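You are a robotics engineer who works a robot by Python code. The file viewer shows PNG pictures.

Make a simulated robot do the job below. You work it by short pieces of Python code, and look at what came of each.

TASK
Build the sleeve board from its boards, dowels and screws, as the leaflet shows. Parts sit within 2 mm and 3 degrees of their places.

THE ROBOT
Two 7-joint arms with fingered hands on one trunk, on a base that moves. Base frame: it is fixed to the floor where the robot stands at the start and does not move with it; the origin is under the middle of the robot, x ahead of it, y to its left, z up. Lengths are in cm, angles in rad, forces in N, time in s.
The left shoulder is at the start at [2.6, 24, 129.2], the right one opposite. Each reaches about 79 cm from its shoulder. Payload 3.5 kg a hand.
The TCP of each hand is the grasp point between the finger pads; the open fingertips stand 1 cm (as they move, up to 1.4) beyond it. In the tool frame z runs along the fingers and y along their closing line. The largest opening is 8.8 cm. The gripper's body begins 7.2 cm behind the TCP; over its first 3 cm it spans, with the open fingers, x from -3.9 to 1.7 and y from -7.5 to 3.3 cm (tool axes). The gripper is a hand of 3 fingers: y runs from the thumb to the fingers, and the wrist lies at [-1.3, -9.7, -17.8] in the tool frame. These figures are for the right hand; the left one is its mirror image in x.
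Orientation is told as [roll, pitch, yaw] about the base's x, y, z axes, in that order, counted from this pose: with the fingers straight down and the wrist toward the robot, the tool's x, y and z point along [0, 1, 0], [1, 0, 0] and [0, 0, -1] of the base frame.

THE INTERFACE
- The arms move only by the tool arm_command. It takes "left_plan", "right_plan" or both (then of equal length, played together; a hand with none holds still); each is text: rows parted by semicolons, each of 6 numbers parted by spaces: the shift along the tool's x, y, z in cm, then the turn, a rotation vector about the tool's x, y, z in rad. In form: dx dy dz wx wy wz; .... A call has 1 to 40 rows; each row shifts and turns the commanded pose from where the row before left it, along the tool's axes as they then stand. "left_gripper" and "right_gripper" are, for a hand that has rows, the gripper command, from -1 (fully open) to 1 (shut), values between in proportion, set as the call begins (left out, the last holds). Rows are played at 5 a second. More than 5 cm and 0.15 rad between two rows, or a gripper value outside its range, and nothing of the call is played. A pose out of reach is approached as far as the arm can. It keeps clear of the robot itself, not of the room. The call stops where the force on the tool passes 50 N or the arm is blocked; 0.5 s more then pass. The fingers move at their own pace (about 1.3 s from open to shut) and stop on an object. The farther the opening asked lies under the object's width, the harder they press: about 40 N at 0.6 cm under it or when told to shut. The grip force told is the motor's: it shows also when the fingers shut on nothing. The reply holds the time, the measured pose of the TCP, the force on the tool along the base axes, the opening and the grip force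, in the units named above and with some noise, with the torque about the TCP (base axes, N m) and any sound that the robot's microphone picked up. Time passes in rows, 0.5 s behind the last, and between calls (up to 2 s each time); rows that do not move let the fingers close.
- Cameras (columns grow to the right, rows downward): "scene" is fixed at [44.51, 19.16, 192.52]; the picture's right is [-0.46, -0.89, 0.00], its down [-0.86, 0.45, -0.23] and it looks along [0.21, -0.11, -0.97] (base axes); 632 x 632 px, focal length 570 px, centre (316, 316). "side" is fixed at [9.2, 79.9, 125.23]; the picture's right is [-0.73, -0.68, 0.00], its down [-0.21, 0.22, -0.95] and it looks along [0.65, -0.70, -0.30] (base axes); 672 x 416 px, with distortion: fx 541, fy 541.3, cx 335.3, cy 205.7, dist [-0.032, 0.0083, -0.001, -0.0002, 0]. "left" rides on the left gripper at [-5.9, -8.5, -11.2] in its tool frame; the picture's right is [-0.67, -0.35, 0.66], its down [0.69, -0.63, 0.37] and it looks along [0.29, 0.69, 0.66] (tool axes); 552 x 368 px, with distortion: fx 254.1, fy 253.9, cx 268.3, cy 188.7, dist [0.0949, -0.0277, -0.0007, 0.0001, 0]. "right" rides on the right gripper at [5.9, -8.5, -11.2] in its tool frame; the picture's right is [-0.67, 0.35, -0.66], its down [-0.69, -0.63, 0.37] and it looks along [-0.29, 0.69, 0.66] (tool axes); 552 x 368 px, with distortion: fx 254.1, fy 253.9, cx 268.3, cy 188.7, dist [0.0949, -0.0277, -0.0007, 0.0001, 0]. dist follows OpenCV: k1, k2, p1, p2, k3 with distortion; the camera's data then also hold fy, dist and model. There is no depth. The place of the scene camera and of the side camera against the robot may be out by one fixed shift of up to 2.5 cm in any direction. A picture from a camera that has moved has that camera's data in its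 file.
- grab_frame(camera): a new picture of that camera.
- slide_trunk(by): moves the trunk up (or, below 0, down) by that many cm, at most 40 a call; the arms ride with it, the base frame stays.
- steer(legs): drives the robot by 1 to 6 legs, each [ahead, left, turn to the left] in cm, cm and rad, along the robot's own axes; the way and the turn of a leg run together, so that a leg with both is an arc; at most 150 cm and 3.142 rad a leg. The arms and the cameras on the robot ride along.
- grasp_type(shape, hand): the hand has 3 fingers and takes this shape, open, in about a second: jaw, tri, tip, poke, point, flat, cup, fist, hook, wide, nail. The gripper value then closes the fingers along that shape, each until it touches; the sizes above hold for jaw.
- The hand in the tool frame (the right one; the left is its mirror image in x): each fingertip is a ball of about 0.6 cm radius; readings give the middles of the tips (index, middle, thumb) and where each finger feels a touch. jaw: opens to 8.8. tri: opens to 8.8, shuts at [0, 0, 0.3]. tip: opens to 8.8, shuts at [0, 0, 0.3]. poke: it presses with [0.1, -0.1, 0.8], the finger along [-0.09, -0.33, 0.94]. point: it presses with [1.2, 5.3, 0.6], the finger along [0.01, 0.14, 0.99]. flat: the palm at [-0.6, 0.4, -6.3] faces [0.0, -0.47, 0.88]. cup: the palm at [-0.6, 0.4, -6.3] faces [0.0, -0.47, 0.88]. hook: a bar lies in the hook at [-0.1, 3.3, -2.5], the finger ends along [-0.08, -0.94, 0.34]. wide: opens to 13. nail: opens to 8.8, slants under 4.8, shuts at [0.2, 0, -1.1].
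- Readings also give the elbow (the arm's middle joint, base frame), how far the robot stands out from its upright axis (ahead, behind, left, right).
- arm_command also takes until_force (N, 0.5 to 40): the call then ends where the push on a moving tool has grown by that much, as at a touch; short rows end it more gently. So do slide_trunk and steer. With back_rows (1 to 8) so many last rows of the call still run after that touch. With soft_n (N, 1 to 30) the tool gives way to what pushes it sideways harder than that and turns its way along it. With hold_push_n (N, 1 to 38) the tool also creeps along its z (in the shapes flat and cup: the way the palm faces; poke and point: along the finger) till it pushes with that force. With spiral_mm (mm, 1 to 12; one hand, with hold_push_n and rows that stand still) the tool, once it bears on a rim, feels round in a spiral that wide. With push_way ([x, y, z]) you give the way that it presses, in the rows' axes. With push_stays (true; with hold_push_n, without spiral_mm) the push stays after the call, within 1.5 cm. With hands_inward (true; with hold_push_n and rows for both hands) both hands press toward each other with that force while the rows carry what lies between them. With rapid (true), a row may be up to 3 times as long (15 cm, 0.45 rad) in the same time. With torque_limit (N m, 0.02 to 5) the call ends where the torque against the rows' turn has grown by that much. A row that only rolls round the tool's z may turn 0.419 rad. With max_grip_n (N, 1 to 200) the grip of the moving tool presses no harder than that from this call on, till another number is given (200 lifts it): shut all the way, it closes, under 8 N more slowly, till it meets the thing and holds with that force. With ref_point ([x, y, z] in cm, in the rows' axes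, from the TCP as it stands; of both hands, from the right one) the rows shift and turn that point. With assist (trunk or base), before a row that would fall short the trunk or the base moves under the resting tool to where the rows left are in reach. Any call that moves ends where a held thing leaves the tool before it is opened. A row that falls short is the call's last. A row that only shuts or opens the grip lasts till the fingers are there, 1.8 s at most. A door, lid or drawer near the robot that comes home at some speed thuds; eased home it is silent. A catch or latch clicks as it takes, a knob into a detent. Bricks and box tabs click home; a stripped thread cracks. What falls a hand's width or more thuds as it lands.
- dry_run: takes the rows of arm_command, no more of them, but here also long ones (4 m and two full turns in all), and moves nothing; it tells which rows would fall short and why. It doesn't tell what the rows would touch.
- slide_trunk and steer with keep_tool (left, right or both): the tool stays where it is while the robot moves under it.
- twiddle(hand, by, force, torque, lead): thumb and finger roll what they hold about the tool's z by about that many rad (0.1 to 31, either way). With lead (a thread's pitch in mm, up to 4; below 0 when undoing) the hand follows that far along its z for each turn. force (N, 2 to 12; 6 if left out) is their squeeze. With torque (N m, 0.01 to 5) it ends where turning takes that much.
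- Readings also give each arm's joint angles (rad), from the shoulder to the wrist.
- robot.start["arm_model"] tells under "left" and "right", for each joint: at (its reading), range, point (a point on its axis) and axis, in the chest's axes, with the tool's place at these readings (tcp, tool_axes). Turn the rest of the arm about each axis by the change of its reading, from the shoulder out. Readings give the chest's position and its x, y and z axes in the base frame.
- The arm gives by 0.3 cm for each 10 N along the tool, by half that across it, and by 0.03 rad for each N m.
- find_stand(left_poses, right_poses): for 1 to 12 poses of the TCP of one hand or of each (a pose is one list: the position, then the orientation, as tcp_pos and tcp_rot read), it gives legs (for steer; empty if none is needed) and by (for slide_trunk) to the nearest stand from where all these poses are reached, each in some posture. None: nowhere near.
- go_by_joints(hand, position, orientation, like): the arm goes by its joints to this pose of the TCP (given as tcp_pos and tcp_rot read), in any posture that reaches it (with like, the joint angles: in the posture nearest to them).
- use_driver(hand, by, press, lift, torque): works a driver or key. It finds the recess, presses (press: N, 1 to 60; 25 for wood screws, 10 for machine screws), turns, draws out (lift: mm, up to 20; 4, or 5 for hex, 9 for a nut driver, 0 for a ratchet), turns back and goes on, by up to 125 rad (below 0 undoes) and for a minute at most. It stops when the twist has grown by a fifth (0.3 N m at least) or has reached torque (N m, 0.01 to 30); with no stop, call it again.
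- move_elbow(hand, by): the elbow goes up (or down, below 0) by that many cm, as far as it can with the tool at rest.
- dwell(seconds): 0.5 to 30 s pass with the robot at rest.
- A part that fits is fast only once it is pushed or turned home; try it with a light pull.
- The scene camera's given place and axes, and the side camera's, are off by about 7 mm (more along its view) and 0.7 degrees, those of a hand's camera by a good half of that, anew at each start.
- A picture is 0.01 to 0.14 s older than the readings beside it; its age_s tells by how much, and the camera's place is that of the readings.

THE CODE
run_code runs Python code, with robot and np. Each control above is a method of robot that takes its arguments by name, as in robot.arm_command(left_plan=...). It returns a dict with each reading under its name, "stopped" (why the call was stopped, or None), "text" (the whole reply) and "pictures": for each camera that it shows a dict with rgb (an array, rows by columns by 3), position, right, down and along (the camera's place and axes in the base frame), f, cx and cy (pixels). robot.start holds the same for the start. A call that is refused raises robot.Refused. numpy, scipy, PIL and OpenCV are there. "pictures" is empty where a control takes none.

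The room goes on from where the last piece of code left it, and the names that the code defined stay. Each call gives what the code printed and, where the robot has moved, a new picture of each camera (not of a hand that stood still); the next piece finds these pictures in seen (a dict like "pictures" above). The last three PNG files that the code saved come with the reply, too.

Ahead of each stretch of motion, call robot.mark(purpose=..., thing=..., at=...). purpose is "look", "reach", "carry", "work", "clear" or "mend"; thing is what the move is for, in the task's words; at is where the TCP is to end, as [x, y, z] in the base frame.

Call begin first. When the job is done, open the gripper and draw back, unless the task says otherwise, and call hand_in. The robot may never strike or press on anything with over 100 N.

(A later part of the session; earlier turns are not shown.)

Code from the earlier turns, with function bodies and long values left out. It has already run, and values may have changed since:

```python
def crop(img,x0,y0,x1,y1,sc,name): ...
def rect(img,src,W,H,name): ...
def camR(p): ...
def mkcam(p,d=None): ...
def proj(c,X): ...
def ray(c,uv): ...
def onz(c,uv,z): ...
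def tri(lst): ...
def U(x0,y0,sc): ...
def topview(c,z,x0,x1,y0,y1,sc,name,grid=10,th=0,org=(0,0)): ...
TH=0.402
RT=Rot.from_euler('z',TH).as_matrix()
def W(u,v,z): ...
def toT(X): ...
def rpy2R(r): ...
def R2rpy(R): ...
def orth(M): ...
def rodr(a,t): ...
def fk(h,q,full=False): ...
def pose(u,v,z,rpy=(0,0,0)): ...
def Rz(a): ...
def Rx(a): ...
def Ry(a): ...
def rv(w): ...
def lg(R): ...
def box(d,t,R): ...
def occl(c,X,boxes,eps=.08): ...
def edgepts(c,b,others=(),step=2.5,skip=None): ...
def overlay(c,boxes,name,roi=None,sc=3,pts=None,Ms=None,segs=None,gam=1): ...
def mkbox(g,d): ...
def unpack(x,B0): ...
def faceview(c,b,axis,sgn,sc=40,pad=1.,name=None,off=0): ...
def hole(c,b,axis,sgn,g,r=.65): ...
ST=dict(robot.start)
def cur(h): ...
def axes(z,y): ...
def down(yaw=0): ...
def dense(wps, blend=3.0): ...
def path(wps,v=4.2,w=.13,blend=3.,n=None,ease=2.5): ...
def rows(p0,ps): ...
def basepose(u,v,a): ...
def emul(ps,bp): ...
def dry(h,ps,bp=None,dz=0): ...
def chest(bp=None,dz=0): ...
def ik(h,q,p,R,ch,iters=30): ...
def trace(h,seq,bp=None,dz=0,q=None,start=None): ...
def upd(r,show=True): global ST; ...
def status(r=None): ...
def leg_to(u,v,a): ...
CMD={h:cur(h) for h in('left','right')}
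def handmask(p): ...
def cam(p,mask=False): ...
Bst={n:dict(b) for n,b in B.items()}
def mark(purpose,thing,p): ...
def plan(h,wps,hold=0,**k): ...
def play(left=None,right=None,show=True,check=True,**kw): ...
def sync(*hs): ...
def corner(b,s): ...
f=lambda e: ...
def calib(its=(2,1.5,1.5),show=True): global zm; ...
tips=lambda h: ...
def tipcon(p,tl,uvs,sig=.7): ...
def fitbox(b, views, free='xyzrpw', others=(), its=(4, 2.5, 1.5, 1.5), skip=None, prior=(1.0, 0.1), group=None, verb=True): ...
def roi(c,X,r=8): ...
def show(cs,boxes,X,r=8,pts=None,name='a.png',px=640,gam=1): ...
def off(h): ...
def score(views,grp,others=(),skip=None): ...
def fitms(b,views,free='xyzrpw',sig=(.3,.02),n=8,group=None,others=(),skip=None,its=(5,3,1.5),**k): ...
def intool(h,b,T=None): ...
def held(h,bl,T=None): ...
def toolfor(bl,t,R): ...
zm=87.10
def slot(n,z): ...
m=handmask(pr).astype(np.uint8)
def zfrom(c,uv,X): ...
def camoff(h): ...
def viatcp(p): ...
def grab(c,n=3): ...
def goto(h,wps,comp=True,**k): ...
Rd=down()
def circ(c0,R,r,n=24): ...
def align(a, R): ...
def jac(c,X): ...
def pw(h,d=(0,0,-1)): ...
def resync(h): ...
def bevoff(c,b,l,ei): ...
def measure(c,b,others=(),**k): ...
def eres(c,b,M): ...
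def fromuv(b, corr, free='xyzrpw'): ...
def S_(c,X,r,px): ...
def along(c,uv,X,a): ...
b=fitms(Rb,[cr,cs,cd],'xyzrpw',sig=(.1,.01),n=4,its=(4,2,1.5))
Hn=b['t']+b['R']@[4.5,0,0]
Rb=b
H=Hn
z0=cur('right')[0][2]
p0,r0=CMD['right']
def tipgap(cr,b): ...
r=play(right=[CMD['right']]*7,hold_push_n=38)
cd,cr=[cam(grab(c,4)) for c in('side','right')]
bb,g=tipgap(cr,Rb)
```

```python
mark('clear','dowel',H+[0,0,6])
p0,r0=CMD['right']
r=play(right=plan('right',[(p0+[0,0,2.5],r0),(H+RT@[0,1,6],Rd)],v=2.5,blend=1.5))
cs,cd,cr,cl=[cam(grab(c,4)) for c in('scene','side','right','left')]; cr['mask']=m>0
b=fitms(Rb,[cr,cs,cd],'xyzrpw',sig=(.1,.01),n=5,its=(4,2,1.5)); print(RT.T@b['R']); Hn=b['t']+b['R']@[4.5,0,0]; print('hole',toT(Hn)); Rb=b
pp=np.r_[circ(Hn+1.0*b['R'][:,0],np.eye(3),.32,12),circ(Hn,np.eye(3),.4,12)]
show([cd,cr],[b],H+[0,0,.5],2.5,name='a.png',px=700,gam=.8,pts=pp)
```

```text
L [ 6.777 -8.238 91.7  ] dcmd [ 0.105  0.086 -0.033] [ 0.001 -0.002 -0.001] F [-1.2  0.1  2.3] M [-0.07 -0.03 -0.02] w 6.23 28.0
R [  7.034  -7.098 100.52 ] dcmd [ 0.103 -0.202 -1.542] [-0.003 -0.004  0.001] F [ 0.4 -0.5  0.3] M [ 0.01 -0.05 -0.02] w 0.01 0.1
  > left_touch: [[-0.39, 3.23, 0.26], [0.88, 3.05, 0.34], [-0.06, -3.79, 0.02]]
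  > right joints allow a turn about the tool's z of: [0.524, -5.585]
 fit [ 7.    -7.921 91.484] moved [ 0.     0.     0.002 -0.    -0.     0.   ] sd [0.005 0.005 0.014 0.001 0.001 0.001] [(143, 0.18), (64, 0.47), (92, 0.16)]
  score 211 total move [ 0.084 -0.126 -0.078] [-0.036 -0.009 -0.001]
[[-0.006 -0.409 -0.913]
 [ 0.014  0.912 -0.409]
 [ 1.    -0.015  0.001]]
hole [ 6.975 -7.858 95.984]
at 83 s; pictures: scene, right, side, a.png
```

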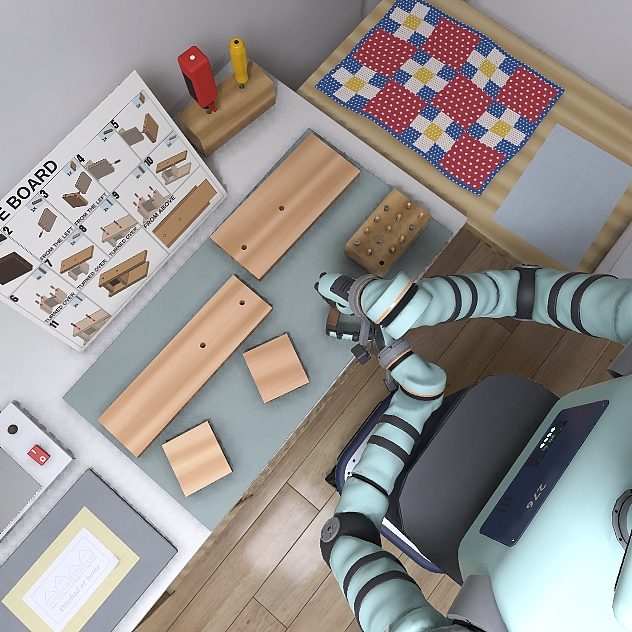

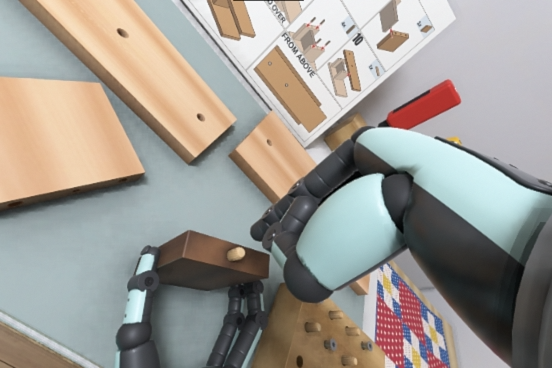

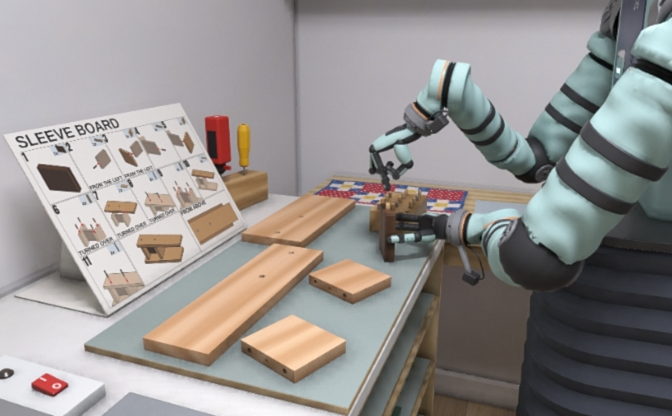

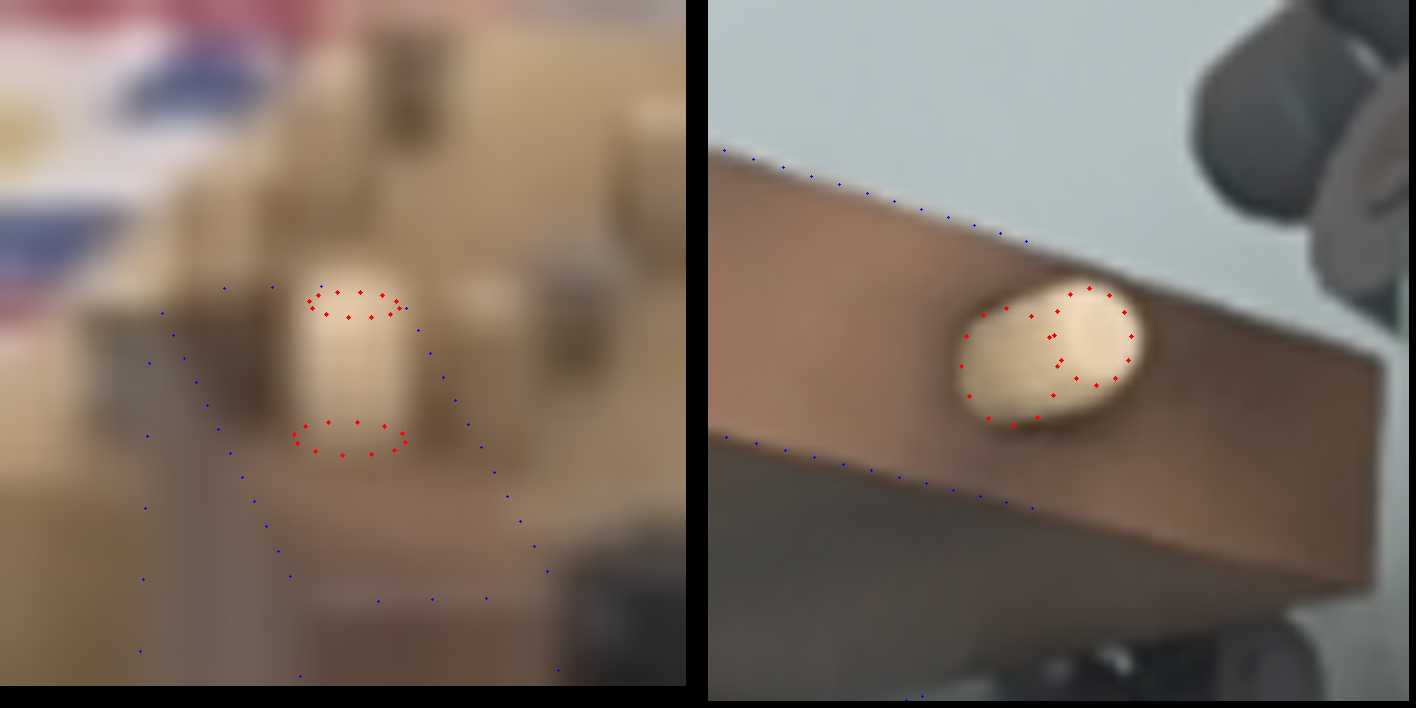

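```python
def relax(h,g=.35):
    p,R=CMD[h]; q,Q=cur(h); CMD[h]=(p+g*(q-p),rv(g*lg(Q@R.T))@R)
relax('right',1)
r=upd(robot.grasp_type(shape='wide',hand='right')); print(ST['right_fingertips'])
A=Bst['A']; yA=lg(A['R'])[2]-TH
mark('reach','first post',A['t']+[0,0,.3])
ps=plan('right',[(W(8.5,3,99.5),down(yA*.7)),(A['t']+[0,0,4],down(yA))],blend=3)
r=play(right=ps); print(ST['right_fingertips'])
pr=grab('right'); cr=cam(pr,True)
An=fitms(A,[cr],'xyzw',sig=(.1,.005),n=3,its=(3,1.5)); overlay(cr,[An,Bst['T'],Bst['B']],'a.png',sc=2.5,pts=tips('right'));
```

```text
L [ 6.777 -8.238 91.69 ] dcmd [ 0.105  0.086 -0.043] [ 0.001 -0.002 -0.001] F [-1.   0.7  2.6] M [-0.07 -0.04 -0.01] w 6.23 27.9
R [  7.019  -7.081 100.56 ] dcmd [-0.014  0.017  0.04 ] [ 0. -0.  0.] F [-0.3  0.6  0.2] M [-0.03 -0.01  0.  ] w 12.16 0.1
  > left_touch: [[-0.43, 3.21, 0.3], [0.96, 3.07, 0.31], [-0.03, -3.84, -0.06]]
[[0.44, 6.87, -1.14], [-1.01, 6.79, -0.94], [-0.07, -6.43, -0.73]]
L [ 6.778 -8.184 91.67 ] dcmd [ 0.107  0.14  -0.063] [-0.    -0.003 -0.001] F [-0.6 -0.3  1.2] M [-0.02 -0.05 -0.01] w 6.18 27.7
R [ 9.147  7.075 92.11 ] dcmd [-0.049  0.215  0.097] [-0.004  0.003 -0.007] F [-0.5  0.1  0.7] M [ 0.01 -0.02 -0.02] w 12.98 0.1
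  > left_touch: [[-0.39, 3.18, 0.23], [1.02, 3.31, 0.32], [0.06, -3.87, 0.0]]
  > right joints allow a turn about the tool's z of: [0.349, -2.967]
[[0.49, 7.0, -1.29], [-0.98, 7.1, -1.13], [0.01, -7.14, -1.29]]
 fit [ 9.27   6.796 88.07 ] moved [0.    0.    0.001 0.   ] sd [0.003 0.002 0.006 0.001] [(217, 0.12)]
  score 195 total move [ 0.073 -0.065  0.056] [ 0.     0.    -0.001]
at 86 s; pictures: scene, right, side, a.png
```

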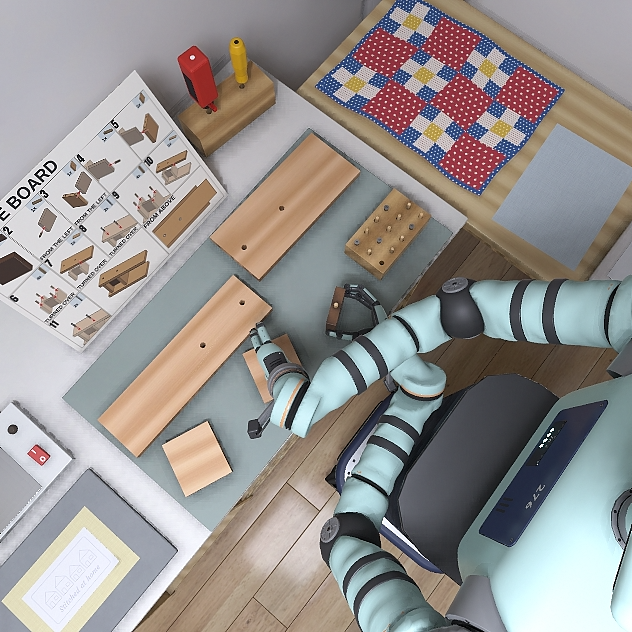

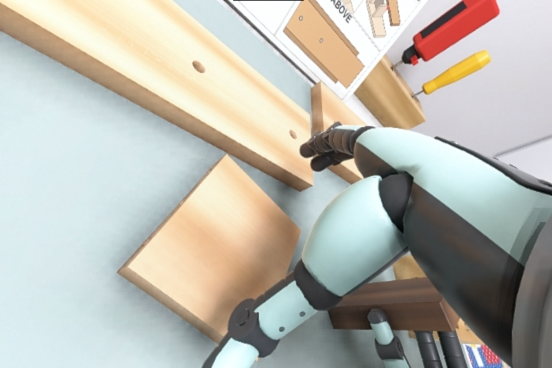

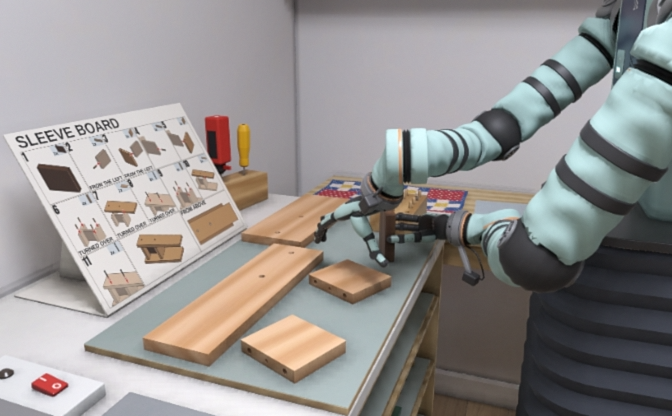

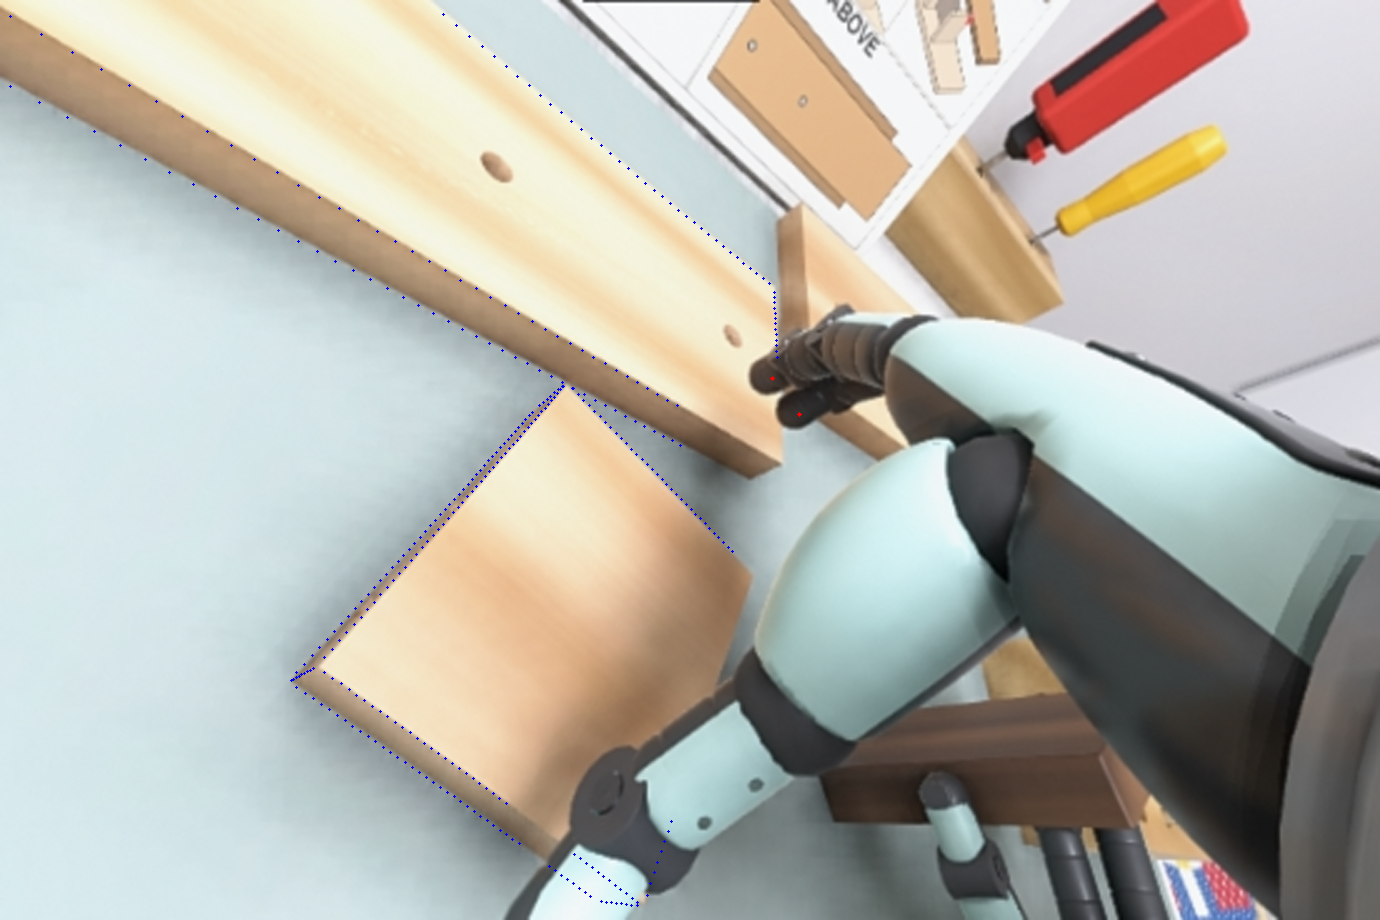

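```python
relax('right'); RA=down(yA)
pg=(A['t']+An['t'])/2-RA@[-.1,-.1,0]; pg[2]=zm+.9
r=play(right=plan('right',[(pg,RA)],v=1.2,ease=1.5),right_gripper=-.75,until_force=4); print(ST['right_fingertips'])
if r['stopped']: resync('right')
r=play(right=[CMD['right']]*3,right_gripper=1,max_grip_n=10); print(ST['right_fingertips'])
cr=cam(grab('right'),True); cd=cam(grab('side'))
An=fitms(A,[cr,cd],'xyzrpw',sig=(.15,.005),n=4); AinR=intool('right',An); print(AinR); show([cr,cd],[An],An['t'],9,pts=tips('right'))
```

```text
STOPPED: stopped in row 4 (right hand): the force on the tool changed by as much as was asked; the commanded pose now lies on the row's line, as far along as the tool got
L [ 6.774 -8.194 91.67 ] dcmd [ 0.103  0.131 -0.063] [ 0.001 -0.002 -0.001] F [ 0.2 -0.3  1.8] M [-0.05 -0.06 -0.04] w 6.18 27.8
R [ 9.144  6.837 89.26 ] dcmd [-0.223 -0.038  1.247] [-0.004  0.003 -0.007] F [-0.5  0.3 -0.3] M [-0.02  0.05  0.  ] w 11.43 0.0
  > left_touch: [[-0.45, 3.26, 0.27], [1.03, 3.21, 0.28], [0.09, -3.75, -0.02]]
  > right joints allow a turn about the tool's z of: [0.349, -1.571]
  > stopped in row 4 (right hand): the force on the tool changed by as much as was asked; the commanded pose now lies on the row's line, as far along as the tool got
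[[0.5, 6.23, -0.63], [-0.87, 6.34, -0.49], [-0.03, -6.42, -0.62]]
L [ 6.779 -8.207 91.66 ] dcmd [ 0.108  0.118 -0.073] [ 0.001 -0.002 -0.001] F [ 0.  -0.4  2.3] M [-0.08 -0.01 -0.01] w 6.18 27.9
R [ 9.274  6.836 89.55 ] dcmd [-0.093 -0.039  0.29 ] [-0.001  0.004 -0.007] F [ 2.9 -0.9  5.6] M [ 0.04  0.15 -0.02] w 9.15 4.7
  > left_touch: [[-0.46, 3.15, 0.35], [1.02, 3.2, 0.35], [0.09, -3.8, -0.06]]
  > right_touch: [[0.44, 4.6, 0.42], -, [-0.03, -5.06, 0.5]]
  > right joints allow a turn about the tool's z of: [0.349, -1.571]
[[0.44, 4.93, 0.22], [-0.89, 5.11, 0.19], [0.04, -5.13, 0.05]]
 fit [ 8.955  6.815 87.926] moved [ 0.     0.     0.001 -0.    -0.     0.   ] sd [0.002 0.002 0.006 0.001 0.001 0.   ] [(259, 0.07), (140, 0.11)]
  score 355 total move [-0.242 -0.046 -0.088] [-0.003 -0.002  0.002]
{'d': array([10.016,  8.998,  1.8  ]), 't': array([-0.154, -0.273,  1.626]), 'R': array([[ 0.008,  1.   , -0.001],
       [ 1.   , -0.008, -0.006],
       [-0.006, -0.001, -1.   ]])}
at 90 s; pictures: scene, right, side, a.png
```

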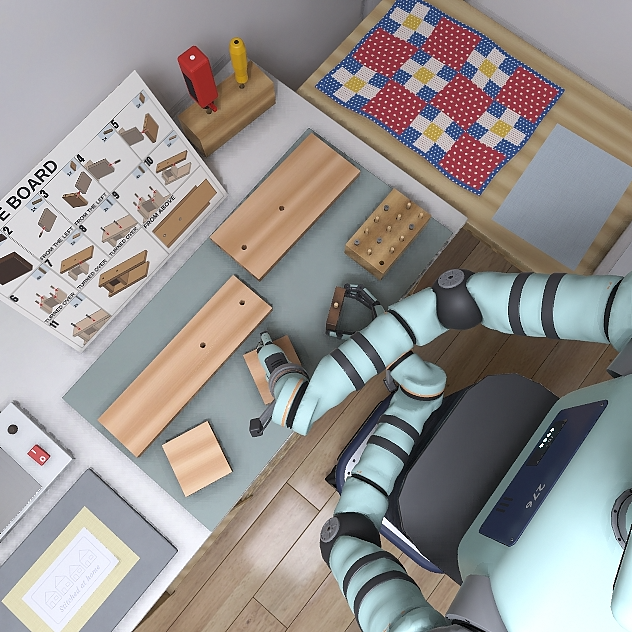

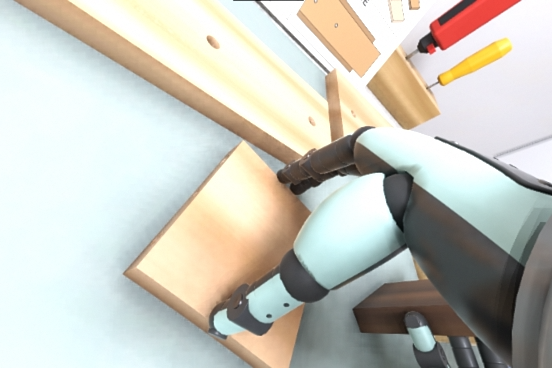

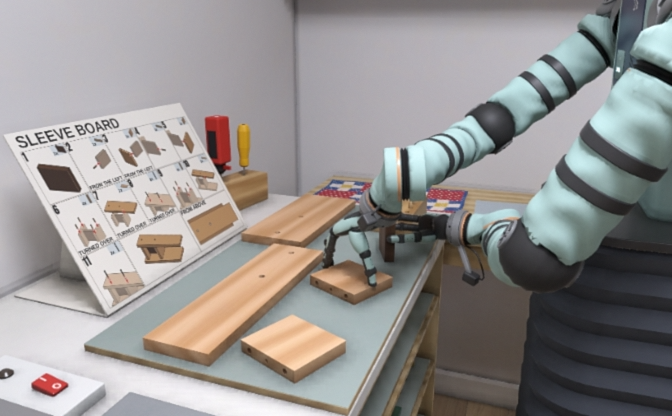

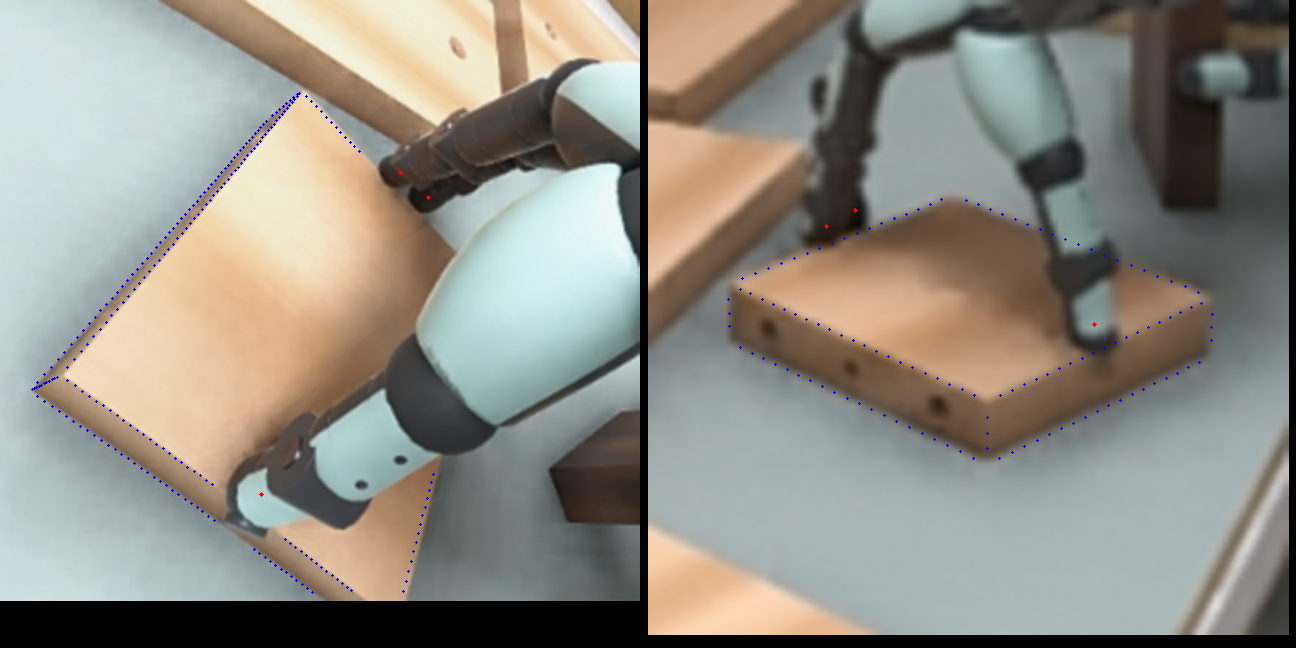

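```python
mark('mend','first post',pg)
A=An; A['t'][2]=zm+.9
pg=A['t']-RA@[-.1,-.15,0]; pg[2]=zm+1.0
play(right=[CMD['right']]*1,right_gripper=-.75,show=False)
r=play(right=plan('right',[(pg+RT@[.1,0,0],RA)],v=.5,ease=1),until_force=8); print(ST['right_fingertips'])
assert not r['stopped']
r=play(right=[CMD['right']]*3,right_gripper=1,max_grip_n=10); print(ST['right_fingertips'])
cr=cam(grab('right'),True); cd=cam(grab('side'))
An=fitms(A,[cr,cd],'xyzrpw',sig=(.15,.005),n=4); AinR=intool('right',An); print(AinR); show([cr,cd],[An],An['t'],9,pts=tips('right'))
```

```text
L [ 6.787 -8.188 91.66 ] dcmd [ 0.116  0.136 -0.073] [ 0.001 -0.002 -0.001] F [-0.1 -1.2  2.1] M [-0.06 -0.01  0.01] w 6.18 28.0
R [ 9.14  6.98 88.06] dcmd [-0.094  0.14  -0.053] [-0.004  0.003 -0.007] F [ 1.  -0.5 -0.3] M [ 0.01 -0.02 -0.01] w 11.48 0.1
  > left_touch: [[-0.49, 3.08, 0.36], [0.95, 3.28, 0.31], [0.15, -3.76, 0.04]]
  > right joints allow a turn about the tool's z of: [0.349, -1.571]
[[0.47, 6.22, -0.61], [-0.9, 6.3, -0.45], [0.02, -6.43, -0.74]]
L [ 6.743 -8.191 91.67 ] dcmd [ 0.071  0.133 -0.063] [ 0.001 -0.002 -0.001] F [ 0.6 -0.1  1. ] M [-0.07  0.04 -0.01] w 6.18 28.4
R [ 9.08   6.941 88.15 ] dcmd [-0.154  0.101  0.037] [-0.003  0.004 -0.001] F [-1.4 -0.   3.1] M [ 0.04 -0.07  0.09] w 9.69 9.8
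  > left_touch: [[-0.34, 3.18, 0.31], [1.05, 3.2, 0.26], [0.13, -3.81, 0.03]]
  > right_touch: [[0.57, 4.73, -0.88], [-0.85, 4.75, 0.34], [-0.01, -5.37, -0.86]]
  > right joints allow a turn about the tool's z of: [0.349, -1.571]
[[0.44, 5.21, 0.08], [-0.9, 5.07, 0.37], [0.05, -5.8, -0.26]]
 fit [ 8.82   6.929 87.958] moved [ 0. -0.  0. -0.  0.  0.] sd [0.002 0.002 0.006 0.001 0.001 0.   ] [(276, 0.07), (137, 0.1)]
  score 346 total move [-0.135  0.114 -0.055] [0.    0.001 0.003]
{'d': array([10.016,  8.998,  1.8  ]), 't': array([-0.122, -0.228,  0.193]), 'R': array([[ 0.006,  1.   , -0.002],
       [ 1.   , -0.006, -0.004],
       [-0.004, -0.002, -1.   ]])}
at 95 s; pictures: scene, right, side, a.png
```

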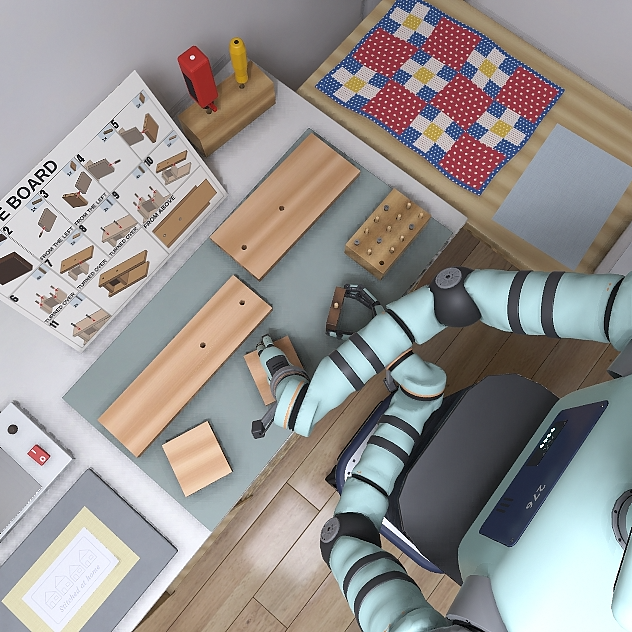

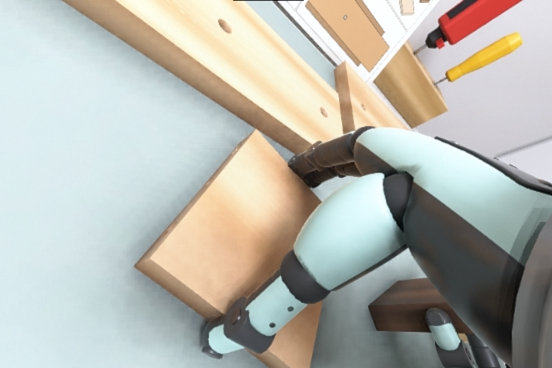

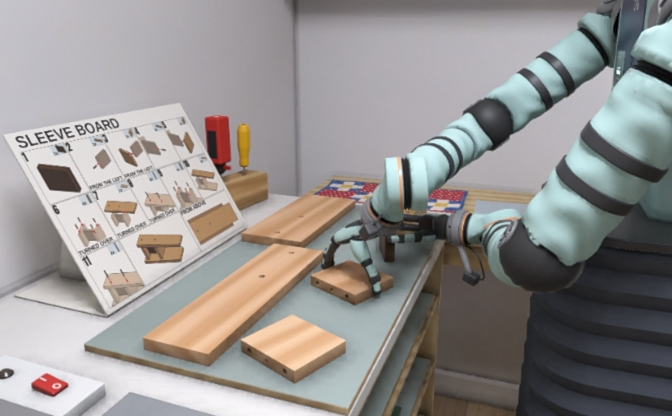

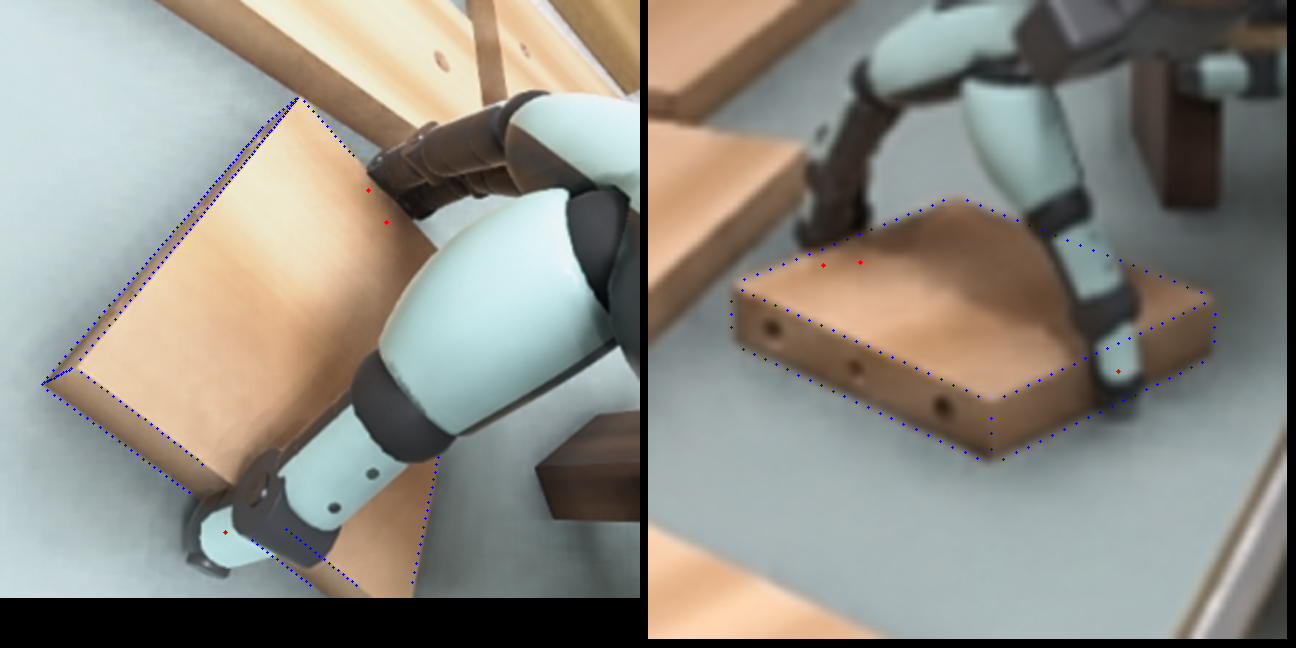

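```python
relax('right')
yR=np.arctan2(*(RT.T@-Rb['R'][:,2])[[1,0]]); print(yR)
H=Rb['t']+Rb['R']@[4.5,0,0]; H[2]=zm+9
pA,rA=toolfor(AinR,H+[0,0,1.1+.9+2.2],RT@Rz(yR))
mark('carry','first post',pA-[0,0,3.3])
p0,r0=CMD['right']
r=play(right=plan('right',[(p0+[0,0,2],r0)],v=1,ease=1.5),right_gripper=1,max_grip_n=16); print(ST['right_fingertips'])
cr=cam(grab('right'),True); An=fitms(held('right',AinR),[cr],'xyzrpw',sig=(.1,.01),n=4); print(intool('right',An)); show([cr,cam(grab('side'))],[An],An['t'],9,pts=tips('right'))
```

```text
0.4214275037383536
L [ 6.786 -8.166 91.74 ] dcmd [0.114 0.158 0.007] [ 0.001 -0.002 -0.001] F [-0.8 -0.   0.9] M [-0.07 -0.02  0.03] w 6.18 28.1
R [ 9.19   6.894 90.06 ] dcmd [ 0.01   0.018 -0.066] [ 0.     0.001 -0.004] F [-0.4 -0.1 -0.8] M [-0.02 -0.04 -0.01] w 9.48 15.9
  > left_touch: [[-0.44, 3.2, 0.27], [1.0, 3.24, 0.28], [0.08, -3.81, 0.05]]
  > right_touch: [[0.64, 4.75, -0.61], [-0.91, 4.66, 0.25], [0.16, -5.38, -0.55]]
  > right joints allow a turn about the tool's z of: [0.524, -1.571]
[[0.44, 5.21, 0.08], [-0.9, 5.07, 0.37], [0.12, -5.69, -0.18]]
 fit [ 8.932  6.885 89.854] moved [ 0.  0. -0. -0.  0.  0.] sd [0.002 0.004 0.005 0.001 0.001 0.   ] [(144, 0.08)]
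  score 120 total move [ 0.001  0.001 -0.014] [-0.061  0.018 -0.011]
{'d': array([10.016,  8.998,  1.8  ]), 't': array([-0.121, -0.228,  0.206]), 'R': array([[-0.005,  0.998,  0.061],
       [ 1.   ,  0.006, -0.014],
       [-0.014,  0.061, -0.998]])}
at 96 s; pictures: scene, right, side, a.png
```

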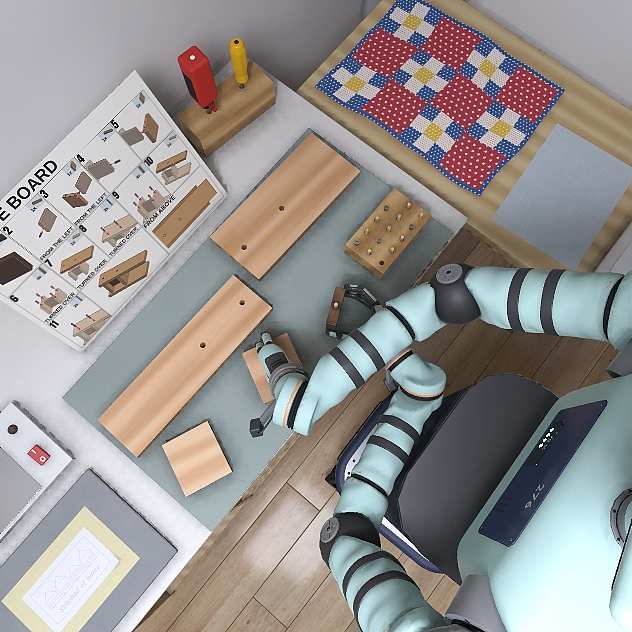

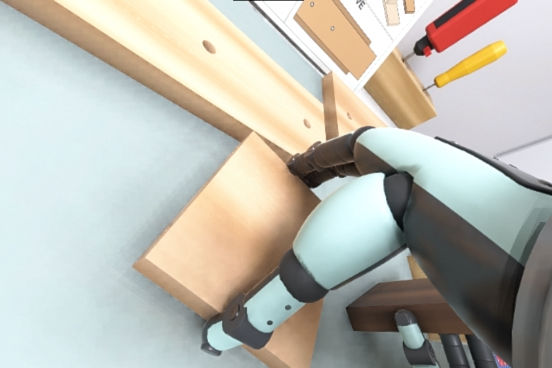

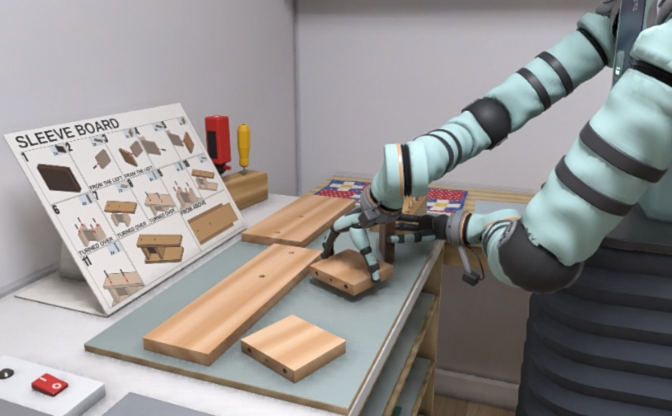

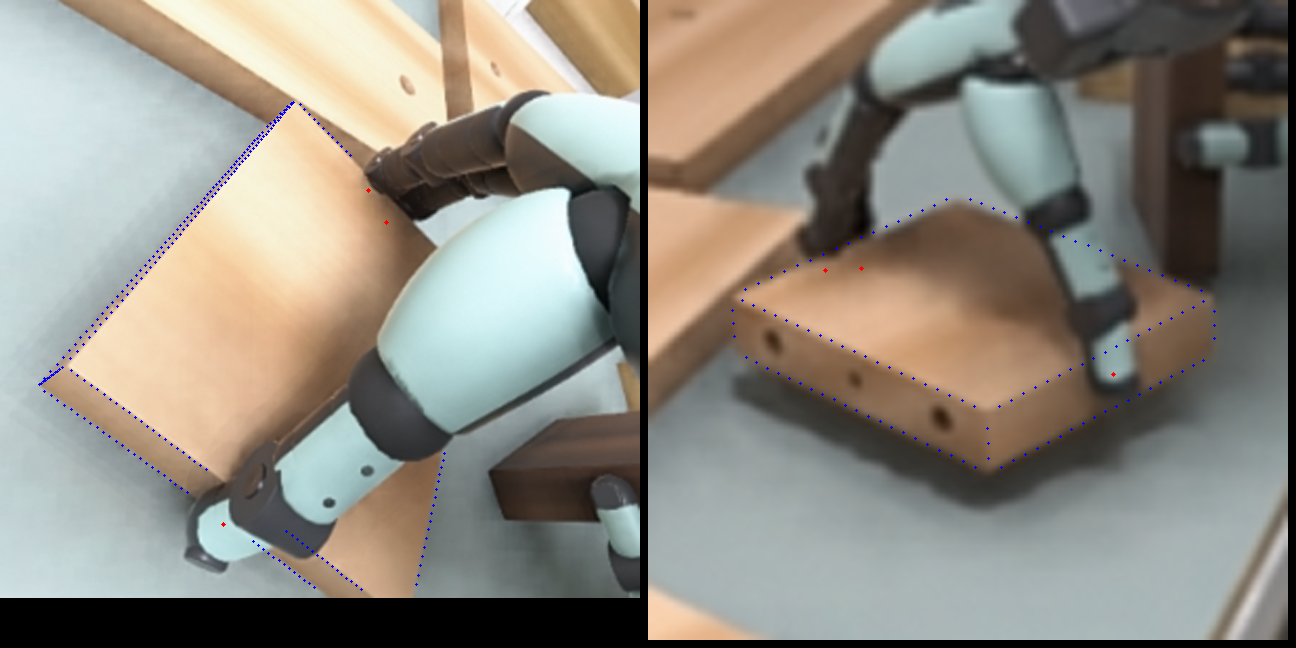

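```python
AinR=intool('right',An)
pA,rA=toolfor(AinR,H+[0,0,1.1+.9+2.2],RT@Rz(yR))
p0,r0=CMD['right']
r=play(right=plan('right',[(p0+RT@[0,-1,9.5],r0@rv(.25*lg(r0.T@rA))),(pA,rA)],v=3,w=.1,blend=3)); print(ST['right_fingertips'])
cs,cd,cr,cl=[cam(grab(c,4)) for c in('scene','side','right','left')]; cr['mask']=handmask(dict(cam='right',rgb=cr['rgb']))
An=fitms(held('right',AinR),[cr,cd],'xyzrpw',sig=(.1,.01),n=4); print(intool('right',An))
hp=An['t']+An['R']@[0,0,-.9]
show([cr,cd,cs],[An,Rb],An['t']-[0,0,2],9,pts=tips('right')); overlay(cl,[An,Rb],'b.png',roi=(60,150,360,368),sc=4,pts=circ(hp,An['R'],.4),gam=.7);
```

```text
L [ 6.824 -8.28  91.76 ] dcmd [0.153 0.044 0.027] [ 0.003 -0.002 -0.001] F [0.3 0.6 2.1] M [-0.02 -0.    0.02] w 6.18 28.0
R [  7.053  -7.769 100.57 ] dcmd [-0.088 -0.105  0.046] [ 0.005  0.008 -0.006] F [ 0.3 -0.6 -1. ] M [ 0.    0.   -0.03] w 9.35 15.7
  > left_touch: [[-0.41, 3.17, 0.37], [1.01, 3.18, 0.31], [0.13, -3.78, -0.08]]
  > right_touch: [[0.57, 4.63, -0.54], [-0.9, 4.54, 0.38], [0.05, -5.41, -0.58]]
  > right joints allow a turn about the tool's z of: [0.873, -5.061]
[[0.43, 5.01, 0.09], [-0.93, 5.01, 0.38], [0.14, -5.94, -0.2]]
 fit [  6.776  -7.978 100.21 ] moved [-0.003  0.004  0.003 -0.001 -0.    -0.   ] sd [0.003 0.004 0.006 0.001 0.001 0.001] [(131, 0.09), (114, 0.49)]
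  score 169 total move [-0.108 -0.018 -0.15 ] [-0.003  0.011  0.001]
{'d': array([10.016,  8.998,  1.8  ]), 't': array([-0.103, -0.331,  0.36 ]), 'R': array([[-0.005,  0.998,  0.059],
       [ 1.   ,  0.005, -0.003],
       [-0.003,  0.059, -0.998]])}
at 99 s; pictures: scene, right, side, a.png, b.png
```

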